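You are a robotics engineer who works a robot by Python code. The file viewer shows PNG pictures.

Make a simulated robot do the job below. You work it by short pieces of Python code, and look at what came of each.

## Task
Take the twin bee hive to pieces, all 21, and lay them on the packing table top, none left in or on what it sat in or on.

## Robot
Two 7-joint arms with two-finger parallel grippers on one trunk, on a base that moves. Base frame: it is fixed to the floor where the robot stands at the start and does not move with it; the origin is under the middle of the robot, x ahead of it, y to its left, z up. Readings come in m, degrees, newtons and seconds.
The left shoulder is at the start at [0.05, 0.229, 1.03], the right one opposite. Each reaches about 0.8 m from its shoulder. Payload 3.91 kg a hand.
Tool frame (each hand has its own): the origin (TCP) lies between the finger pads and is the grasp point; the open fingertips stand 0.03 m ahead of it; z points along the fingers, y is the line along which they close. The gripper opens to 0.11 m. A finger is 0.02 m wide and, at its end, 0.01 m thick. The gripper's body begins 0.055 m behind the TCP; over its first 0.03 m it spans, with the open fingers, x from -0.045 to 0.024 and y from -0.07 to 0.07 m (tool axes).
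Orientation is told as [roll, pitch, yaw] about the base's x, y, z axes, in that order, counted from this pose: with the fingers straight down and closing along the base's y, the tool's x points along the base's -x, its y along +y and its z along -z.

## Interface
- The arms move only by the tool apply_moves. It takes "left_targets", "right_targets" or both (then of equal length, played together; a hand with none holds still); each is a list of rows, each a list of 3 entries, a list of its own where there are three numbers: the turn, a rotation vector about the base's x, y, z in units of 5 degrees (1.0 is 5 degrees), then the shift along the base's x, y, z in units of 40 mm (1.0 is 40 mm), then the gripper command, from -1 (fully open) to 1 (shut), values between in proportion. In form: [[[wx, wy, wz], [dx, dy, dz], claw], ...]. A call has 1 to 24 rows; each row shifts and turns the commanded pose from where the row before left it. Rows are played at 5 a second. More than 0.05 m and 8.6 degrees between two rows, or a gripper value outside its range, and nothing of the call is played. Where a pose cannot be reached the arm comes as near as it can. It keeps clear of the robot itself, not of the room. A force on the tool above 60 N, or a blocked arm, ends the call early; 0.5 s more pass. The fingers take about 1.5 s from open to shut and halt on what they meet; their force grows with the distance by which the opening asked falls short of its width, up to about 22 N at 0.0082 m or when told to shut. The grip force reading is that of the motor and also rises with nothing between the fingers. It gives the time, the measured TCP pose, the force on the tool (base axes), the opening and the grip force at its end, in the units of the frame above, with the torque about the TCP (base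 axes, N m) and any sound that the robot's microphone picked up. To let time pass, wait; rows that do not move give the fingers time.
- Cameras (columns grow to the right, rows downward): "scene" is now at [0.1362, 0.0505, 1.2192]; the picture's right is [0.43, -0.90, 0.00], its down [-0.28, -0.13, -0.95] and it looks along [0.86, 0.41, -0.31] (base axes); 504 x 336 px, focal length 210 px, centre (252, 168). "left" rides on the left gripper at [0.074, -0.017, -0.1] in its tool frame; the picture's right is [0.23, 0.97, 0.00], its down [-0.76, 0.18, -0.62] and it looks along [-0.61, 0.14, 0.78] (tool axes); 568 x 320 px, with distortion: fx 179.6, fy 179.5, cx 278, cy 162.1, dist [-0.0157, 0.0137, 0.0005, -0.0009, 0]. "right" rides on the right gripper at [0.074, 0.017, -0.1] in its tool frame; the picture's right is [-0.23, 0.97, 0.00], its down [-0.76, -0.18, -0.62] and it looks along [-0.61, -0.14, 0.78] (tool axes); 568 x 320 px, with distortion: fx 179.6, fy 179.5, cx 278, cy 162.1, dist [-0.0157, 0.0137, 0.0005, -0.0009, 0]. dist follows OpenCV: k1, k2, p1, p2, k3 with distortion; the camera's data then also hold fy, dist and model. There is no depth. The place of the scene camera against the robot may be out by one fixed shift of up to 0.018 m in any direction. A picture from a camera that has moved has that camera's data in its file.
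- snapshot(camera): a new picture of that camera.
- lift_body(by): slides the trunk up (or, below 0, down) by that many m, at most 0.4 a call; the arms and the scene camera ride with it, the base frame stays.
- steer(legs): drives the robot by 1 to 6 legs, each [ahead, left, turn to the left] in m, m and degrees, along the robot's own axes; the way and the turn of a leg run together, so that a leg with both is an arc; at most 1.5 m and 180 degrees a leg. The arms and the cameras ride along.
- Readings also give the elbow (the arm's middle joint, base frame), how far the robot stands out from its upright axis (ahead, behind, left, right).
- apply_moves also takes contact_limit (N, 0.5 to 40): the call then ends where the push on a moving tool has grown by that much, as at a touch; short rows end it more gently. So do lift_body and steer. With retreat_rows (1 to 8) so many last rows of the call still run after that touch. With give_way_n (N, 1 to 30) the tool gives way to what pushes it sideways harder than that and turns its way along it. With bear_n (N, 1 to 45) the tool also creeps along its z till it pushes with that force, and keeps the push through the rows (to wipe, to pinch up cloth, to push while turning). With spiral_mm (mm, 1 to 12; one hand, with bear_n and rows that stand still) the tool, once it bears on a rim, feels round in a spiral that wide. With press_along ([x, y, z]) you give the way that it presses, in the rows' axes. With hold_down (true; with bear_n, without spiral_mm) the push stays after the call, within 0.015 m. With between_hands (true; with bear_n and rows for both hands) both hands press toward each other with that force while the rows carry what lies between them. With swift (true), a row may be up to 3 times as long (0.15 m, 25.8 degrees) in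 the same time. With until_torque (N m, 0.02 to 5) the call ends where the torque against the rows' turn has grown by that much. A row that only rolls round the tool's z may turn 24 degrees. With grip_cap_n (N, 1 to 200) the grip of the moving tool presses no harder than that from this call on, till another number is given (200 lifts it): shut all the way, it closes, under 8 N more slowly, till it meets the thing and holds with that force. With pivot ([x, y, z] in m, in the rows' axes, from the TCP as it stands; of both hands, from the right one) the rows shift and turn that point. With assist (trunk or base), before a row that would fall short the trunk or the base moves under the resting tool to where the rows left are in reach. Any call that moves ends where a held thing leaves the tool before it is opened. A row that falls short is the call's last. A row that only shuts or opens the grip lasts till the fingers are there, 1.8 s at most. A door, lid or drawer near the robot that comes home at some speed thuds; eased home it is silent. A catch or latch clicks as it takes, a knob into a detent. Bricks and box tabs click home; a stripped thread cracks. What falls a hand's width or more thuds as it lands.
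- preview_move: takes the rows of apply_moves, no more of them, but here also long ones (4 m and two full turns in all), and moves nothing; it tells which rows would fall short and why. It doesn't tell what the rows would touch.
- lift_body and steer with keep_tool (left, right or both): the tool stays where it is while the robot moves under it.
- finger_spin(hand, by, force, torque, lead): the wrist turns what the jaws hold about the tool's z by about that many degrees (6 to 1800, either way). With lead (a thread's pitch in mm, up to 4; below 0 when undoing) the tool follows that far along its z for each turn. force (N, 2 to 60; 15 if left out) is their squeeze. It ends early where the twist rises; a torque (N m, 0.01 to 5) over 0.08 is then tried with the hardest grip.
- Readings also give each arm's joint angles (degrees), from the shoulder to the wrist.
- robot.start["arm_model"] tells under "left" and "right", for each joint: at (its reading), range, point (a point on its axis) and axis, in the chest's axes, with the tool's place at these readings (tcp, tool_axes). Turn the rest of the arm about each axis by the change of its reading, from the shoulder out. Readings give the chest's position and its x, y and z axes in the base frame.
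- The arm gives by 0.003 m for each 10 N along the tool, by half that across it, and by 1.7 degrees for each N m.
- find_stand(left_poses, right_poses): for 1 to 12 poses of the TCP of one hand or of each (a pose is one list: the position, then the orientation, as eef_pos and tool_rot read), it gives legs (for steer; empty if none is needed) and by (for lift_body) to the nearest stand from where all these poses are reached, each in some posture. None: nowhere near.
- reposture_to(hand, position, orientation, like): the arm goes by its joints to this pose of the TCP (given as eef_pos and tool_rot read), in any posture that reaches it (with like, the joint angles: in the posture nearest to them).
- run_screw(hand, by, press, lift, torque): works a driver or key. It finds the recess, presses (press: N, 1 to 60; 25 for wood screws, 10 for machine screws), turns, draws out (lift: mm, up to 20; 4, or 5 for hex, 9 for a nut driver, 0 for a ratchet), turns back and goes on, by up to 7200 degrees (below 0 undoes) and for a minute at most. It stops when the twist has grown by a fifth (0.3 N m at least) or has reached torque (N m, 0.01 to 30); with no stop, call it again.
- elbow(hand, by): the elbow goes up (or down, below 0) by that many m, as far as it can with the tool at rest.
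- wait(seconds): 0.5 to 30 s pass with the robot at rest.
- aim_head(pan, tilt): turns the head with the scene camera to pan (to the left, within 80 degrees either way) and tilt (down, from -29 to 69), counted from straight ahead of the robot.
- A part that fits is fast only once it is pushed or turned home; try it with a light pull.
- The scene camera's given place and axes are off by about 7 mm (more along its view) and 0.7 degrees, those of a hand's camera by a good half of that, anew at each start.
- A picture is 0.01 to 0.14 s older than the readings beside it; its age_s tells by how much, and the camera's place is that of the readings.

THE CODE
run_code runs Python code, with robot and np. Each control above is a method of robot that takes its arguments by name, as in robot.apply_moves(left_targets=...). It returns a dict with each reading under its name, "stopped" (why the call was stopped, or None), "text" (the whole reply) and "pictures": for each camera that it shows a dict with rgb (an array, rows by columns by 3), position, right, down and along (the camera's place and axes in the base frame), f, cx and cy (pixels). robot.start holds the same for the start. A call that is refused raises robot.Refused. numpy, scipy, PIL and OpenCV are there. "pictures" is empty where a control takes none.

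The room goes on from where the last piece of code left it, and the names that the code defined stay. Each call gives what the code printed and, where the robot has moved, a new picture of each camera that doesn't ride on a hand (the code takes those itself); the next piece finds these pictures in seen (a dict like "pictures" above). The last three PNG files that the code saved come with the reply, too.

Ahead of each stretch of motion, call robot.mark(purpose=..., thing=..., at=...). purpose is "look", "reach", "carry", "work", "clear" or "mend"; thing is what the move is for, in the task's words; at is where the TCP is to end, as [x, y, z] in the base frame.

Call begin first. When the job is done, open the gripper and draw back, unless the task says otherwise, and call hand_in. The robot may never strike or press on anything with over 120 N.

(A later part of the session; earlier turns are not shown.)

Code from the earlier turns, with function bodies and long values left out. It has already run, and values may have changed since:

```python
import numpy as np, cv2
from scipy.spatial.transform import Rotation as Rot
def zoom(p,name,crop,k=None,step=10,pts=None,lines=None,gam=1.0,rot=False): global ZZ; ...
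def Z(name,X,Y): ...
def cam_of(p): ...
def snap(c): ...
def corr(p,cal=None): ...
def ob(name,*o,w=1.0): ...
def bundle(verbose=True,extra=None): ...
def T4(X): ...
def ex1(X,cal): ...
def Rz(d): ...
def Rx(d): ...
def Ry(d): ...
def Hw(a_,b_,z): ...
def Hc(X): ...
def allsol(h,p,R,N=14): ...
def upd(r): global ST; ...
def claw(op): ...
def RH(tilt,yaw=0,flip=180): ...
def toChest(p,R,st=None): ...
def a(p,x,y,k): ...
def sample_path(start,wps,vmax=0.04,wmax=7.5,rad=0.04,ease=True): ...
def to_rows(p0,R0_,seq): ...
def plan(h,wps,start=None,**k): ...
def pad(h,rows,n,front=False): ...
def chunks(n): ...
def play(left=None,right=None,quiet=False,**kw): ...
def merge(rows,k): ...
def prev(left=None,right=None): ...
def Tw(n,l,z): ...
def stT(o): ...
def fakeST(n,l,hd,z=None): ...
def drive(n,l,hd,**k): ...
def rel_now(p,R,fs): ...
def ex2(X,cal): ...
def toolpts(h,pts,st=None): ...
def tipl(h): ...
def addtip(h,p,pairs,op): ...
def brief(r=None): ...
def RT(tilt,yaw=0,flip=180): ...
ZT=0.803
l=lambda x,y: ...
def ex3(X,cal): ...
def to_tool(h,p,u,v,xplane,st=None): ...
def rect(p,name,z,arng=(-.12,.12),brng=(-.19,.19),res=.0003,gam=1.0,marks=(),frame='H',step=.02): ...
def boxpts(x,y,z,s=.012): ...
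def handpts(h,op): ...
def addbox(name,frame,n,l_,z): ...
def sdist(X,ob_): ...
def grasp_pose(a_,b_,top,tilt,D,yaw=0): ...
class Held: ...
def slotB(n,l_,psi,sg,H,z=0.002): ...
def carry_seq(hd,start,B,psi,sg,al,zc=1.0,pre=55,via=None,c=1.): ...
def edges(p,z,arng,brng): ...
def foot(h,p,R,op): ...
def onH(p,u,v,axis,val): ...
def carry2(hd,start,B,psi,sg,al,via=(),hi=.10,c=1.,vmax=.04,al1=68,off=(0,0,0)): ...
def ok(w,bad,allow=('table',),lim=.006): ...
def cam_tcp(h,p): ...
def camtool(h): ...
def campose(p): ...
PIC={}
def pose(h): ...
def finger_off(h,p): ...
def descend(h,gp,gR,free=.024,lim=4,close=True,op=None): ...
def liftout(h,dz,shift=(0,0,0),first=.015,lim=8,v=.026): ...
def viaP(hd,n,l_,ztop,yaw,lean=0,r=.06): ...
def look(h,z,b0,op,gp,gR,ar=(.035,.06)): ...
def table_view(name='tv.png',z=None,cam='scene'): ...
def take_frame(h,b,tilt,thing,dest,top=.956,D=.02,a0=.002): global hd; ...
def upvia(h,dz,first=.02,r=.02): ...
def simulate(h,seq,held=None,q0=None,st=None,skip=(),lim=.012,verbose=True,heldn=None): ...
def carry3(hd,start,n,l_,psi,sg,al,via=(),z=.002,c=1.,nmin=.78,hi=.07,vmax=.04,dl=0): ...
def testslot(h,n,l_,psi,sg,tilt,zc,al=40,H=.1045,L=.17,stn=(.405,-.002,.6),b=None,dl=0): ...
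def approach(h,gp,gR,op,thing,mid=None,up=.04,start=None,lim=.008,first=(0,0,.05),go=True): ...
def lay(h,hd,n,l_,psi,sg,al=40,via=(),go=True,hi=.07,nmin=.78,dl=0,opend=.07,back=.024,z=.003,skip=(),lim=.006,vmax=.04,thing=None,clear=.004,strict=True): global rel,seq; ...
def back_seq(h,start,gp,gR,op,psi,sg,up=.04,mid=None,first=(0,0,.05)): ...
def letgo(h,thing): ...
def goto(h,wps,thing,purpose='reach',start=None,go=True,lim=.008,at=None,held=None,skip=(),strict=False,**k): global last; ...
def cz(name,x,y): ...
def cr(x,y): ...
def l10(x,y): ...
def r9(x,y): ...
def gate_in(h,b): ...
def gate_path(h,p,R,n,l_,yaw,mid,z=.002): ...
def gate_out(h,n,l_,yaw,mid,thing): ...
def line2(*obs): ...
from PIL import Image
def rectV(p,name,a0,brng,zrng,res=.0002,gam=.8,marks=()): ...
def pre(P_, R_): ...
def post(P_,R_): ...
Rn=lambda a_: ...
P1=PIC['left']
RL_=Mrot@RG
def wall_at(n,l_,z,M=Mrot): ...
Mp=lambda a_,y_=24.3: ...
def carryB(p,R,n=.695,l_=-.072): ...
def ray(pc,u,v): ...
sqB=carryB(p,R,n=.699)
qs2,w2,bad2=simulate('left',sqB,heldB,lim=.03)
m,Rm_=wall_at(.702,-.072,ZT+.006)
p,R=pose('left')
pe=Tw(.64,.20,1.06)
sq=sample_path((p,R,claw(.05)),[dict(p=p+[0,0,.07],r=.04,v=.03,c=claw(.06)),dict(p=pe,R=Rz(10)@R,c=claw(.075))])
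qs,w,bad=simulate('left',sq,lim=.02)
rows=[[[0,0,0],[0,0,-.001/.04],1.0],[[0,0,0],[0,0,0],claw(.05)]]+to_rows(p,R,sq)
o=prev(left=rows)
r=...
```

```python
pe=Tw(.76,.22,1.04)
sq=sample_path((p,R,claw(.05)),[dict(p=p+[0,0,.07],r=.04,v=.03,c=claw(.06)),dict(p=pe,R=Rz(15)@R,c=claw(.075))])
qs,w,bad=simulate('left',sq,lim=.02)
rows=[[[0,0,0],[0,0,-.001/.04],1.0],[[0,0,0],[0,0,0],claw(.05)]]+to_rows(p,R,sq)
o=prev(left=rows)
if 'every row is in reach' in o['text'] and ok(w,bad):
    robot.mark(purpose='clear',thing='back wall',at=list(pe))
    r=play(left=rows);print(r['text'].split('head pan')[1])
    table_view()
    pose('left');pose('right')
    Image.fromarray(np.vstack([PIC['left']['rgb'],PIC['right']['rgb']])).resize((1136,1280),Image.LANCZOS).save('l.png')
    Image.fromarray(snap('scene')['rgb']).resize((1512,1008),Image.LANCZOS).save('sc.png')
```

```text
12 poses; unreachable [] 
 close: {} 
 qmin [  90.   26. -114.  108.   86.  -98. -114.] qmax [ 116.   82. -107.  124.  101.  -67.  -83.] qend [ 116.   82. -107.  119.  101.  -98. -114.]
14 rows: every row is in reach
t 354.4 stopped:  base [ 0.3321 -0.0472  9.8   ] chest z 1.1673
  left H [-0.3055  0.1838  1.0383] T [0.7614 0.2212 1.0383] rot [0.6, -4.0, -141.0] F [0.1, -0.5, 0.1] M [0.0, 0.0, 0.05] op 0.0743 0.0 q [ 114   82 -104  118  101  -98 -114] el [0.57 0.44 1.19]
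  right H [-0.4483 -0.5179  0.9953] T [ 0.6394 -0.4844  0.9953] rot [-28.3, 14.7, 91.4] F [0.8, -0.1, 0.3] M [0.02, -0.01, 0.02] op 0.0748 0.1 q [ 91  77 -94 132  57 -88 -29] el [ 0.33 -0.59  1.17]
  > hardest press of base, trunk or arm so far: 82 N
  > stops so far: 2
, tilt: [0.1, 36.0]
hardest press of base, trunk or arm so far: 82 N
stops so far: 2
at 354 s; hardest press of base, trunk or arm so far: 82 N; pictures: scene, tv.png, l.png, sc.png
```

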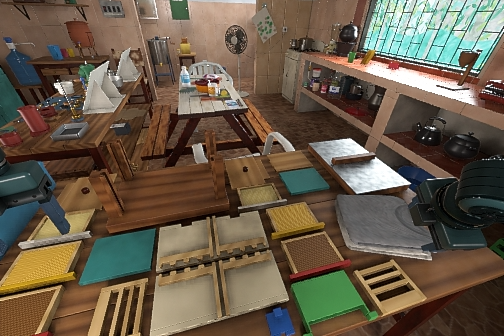

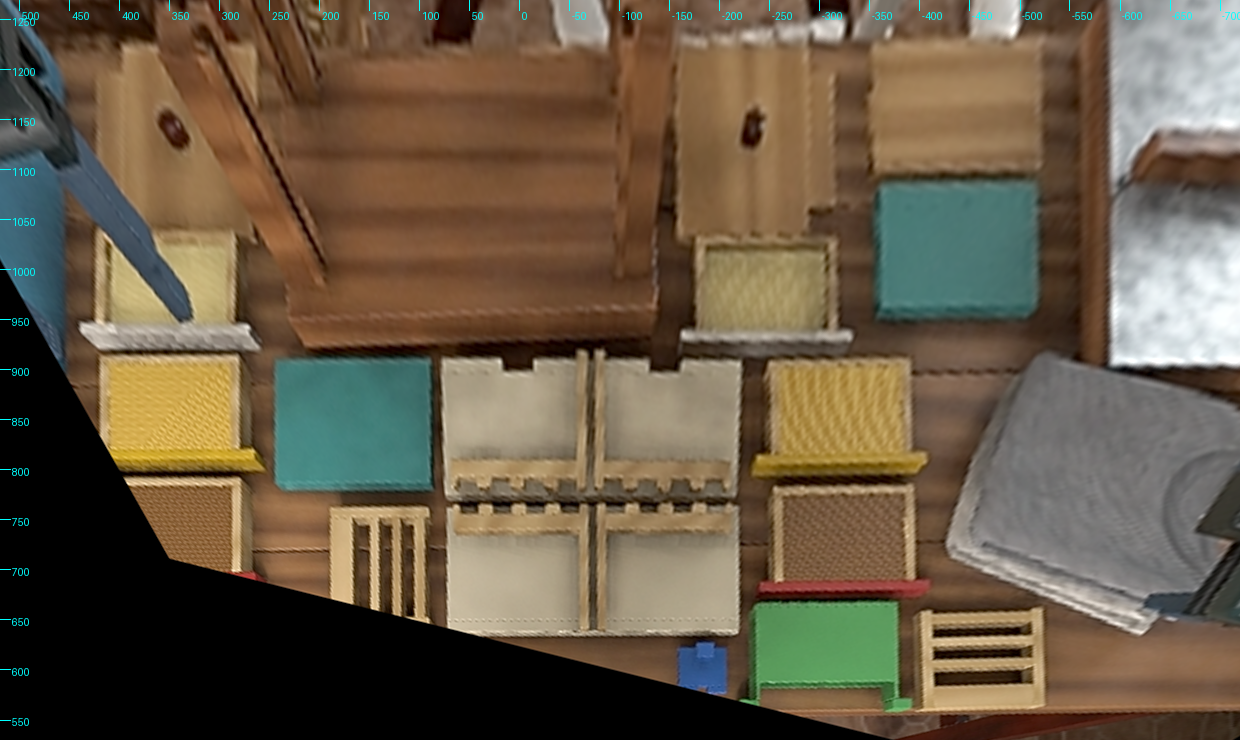

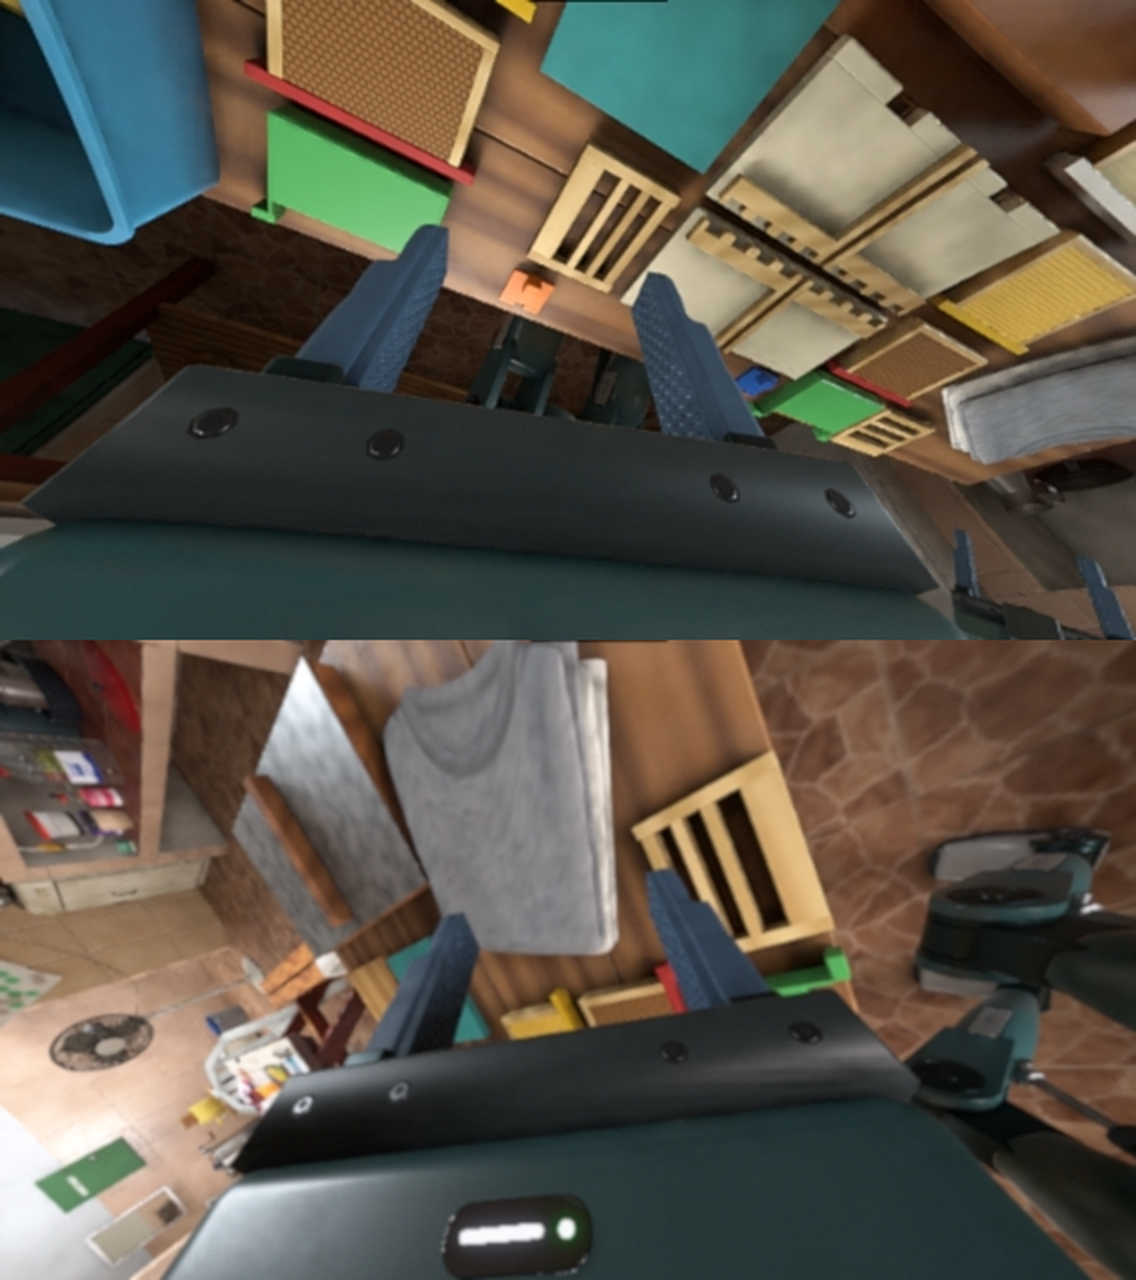

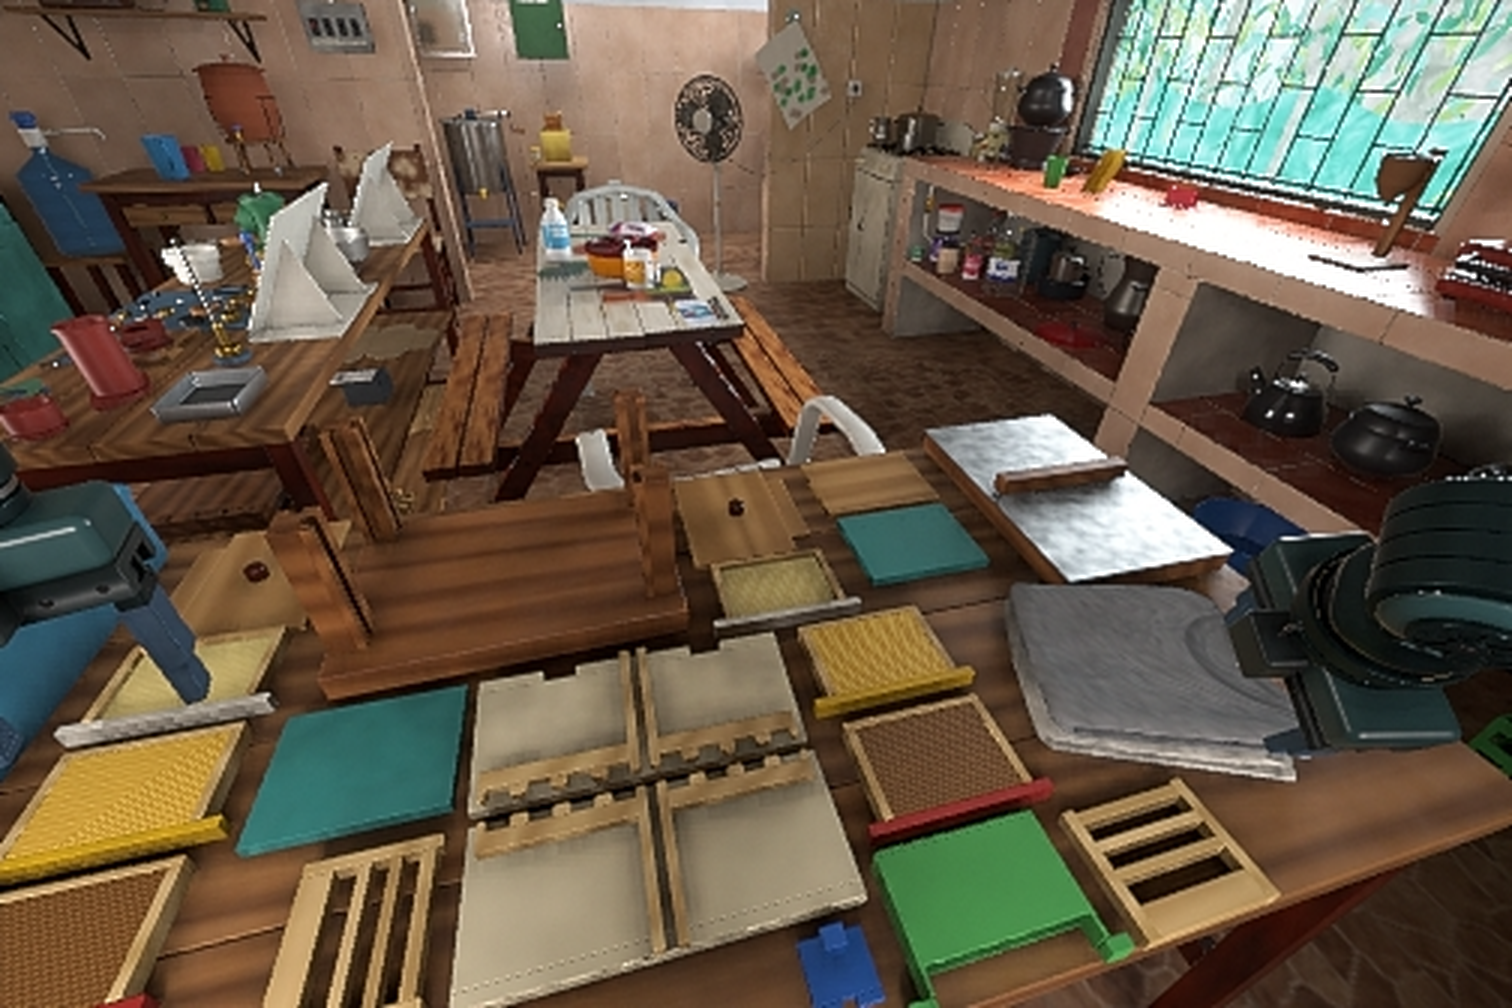

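```python
def gam(a_,g=.55):return (255*(a_/255.)**g).astype(np.uint8)
Image.fromarray(gam(P1['rgb'][100:220,100:400])).resize((1500,600),Image.BICUBIC).save('a.png')
Image.fromarray(gam(PIC['left']['rgb'][0:130,400:568])).resize((1176,910),Image.BICUBIC).save('b.png')
sc=snap('scene')
rectV(sc,'v1.png',-.134,(-.22,.22),(.77,.87),res=.0003,gam=.55)
rectV(P1,'v2.png',-.134,(-.22,.22),(.77,.87),res=.0003,gam=.55)
rectV(PIC['left'],'v3.png',-.134,(-.22,.22),(.77,.87),res=.0003,gam=.55)
ims=[np.array(Image.open(f)) for f in('v1.png','v2.png','v3.png')]
Image.fromarray(np.vstack(ims)).save('v.png')
Image.open('a.png').save('a2.png');Image.open('b.png').save('b2.png')
```

```text
at 354 s; hardest press of base, trunk or arm so far: 82 N; pictures: v.png, a2.png, b2.png
```

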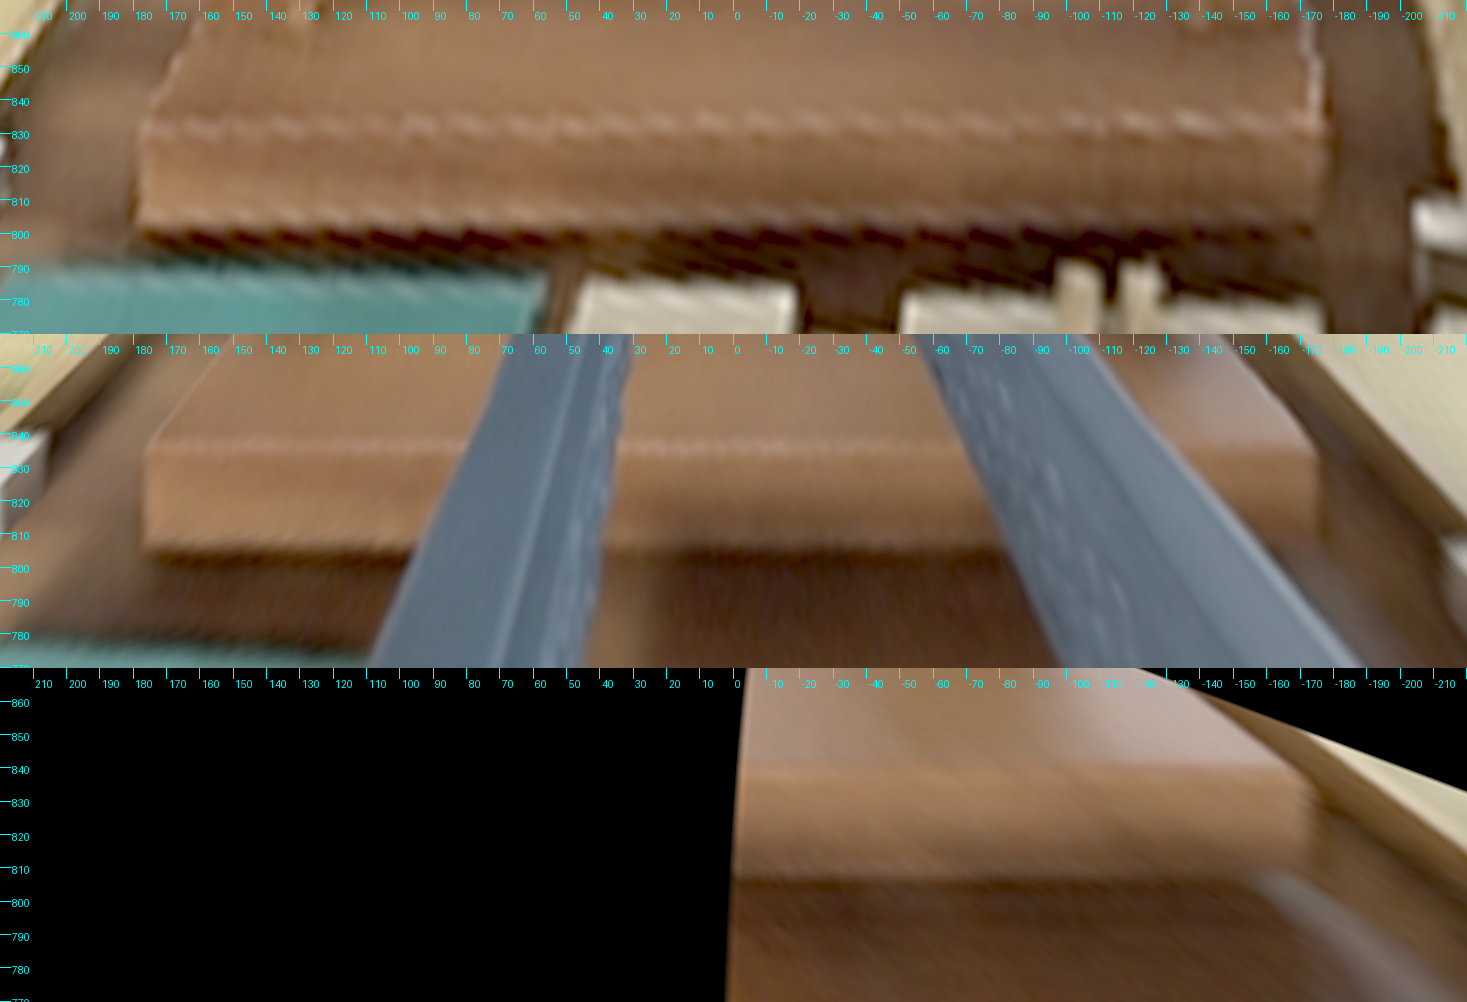

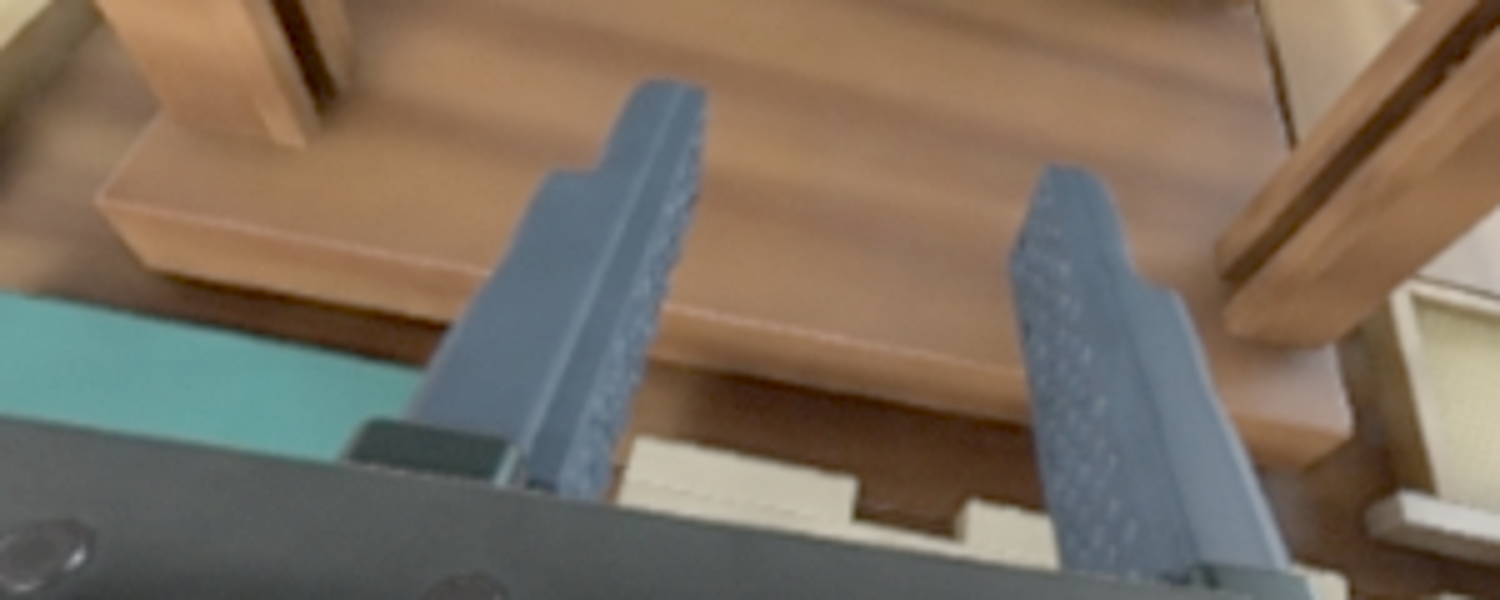

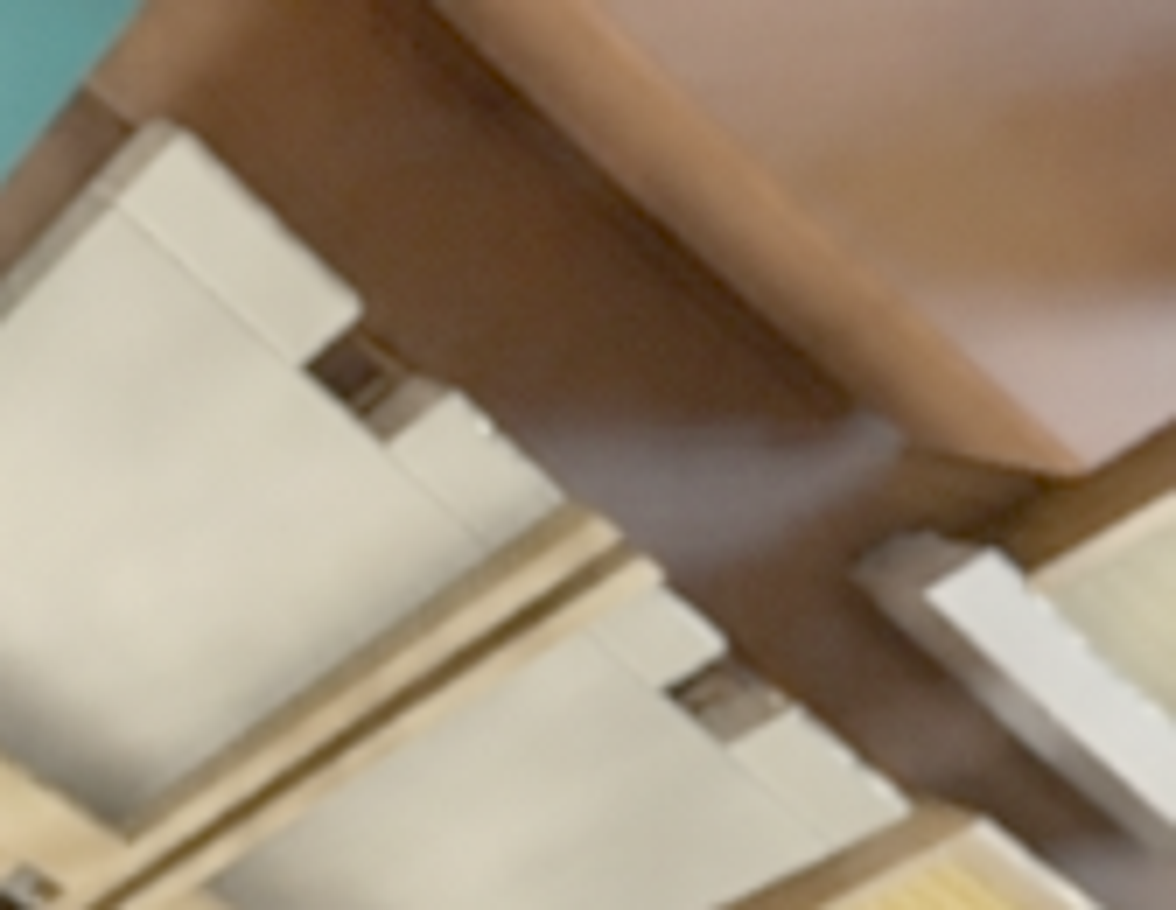

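Request:
hand_in()

```text
Handed in.
```

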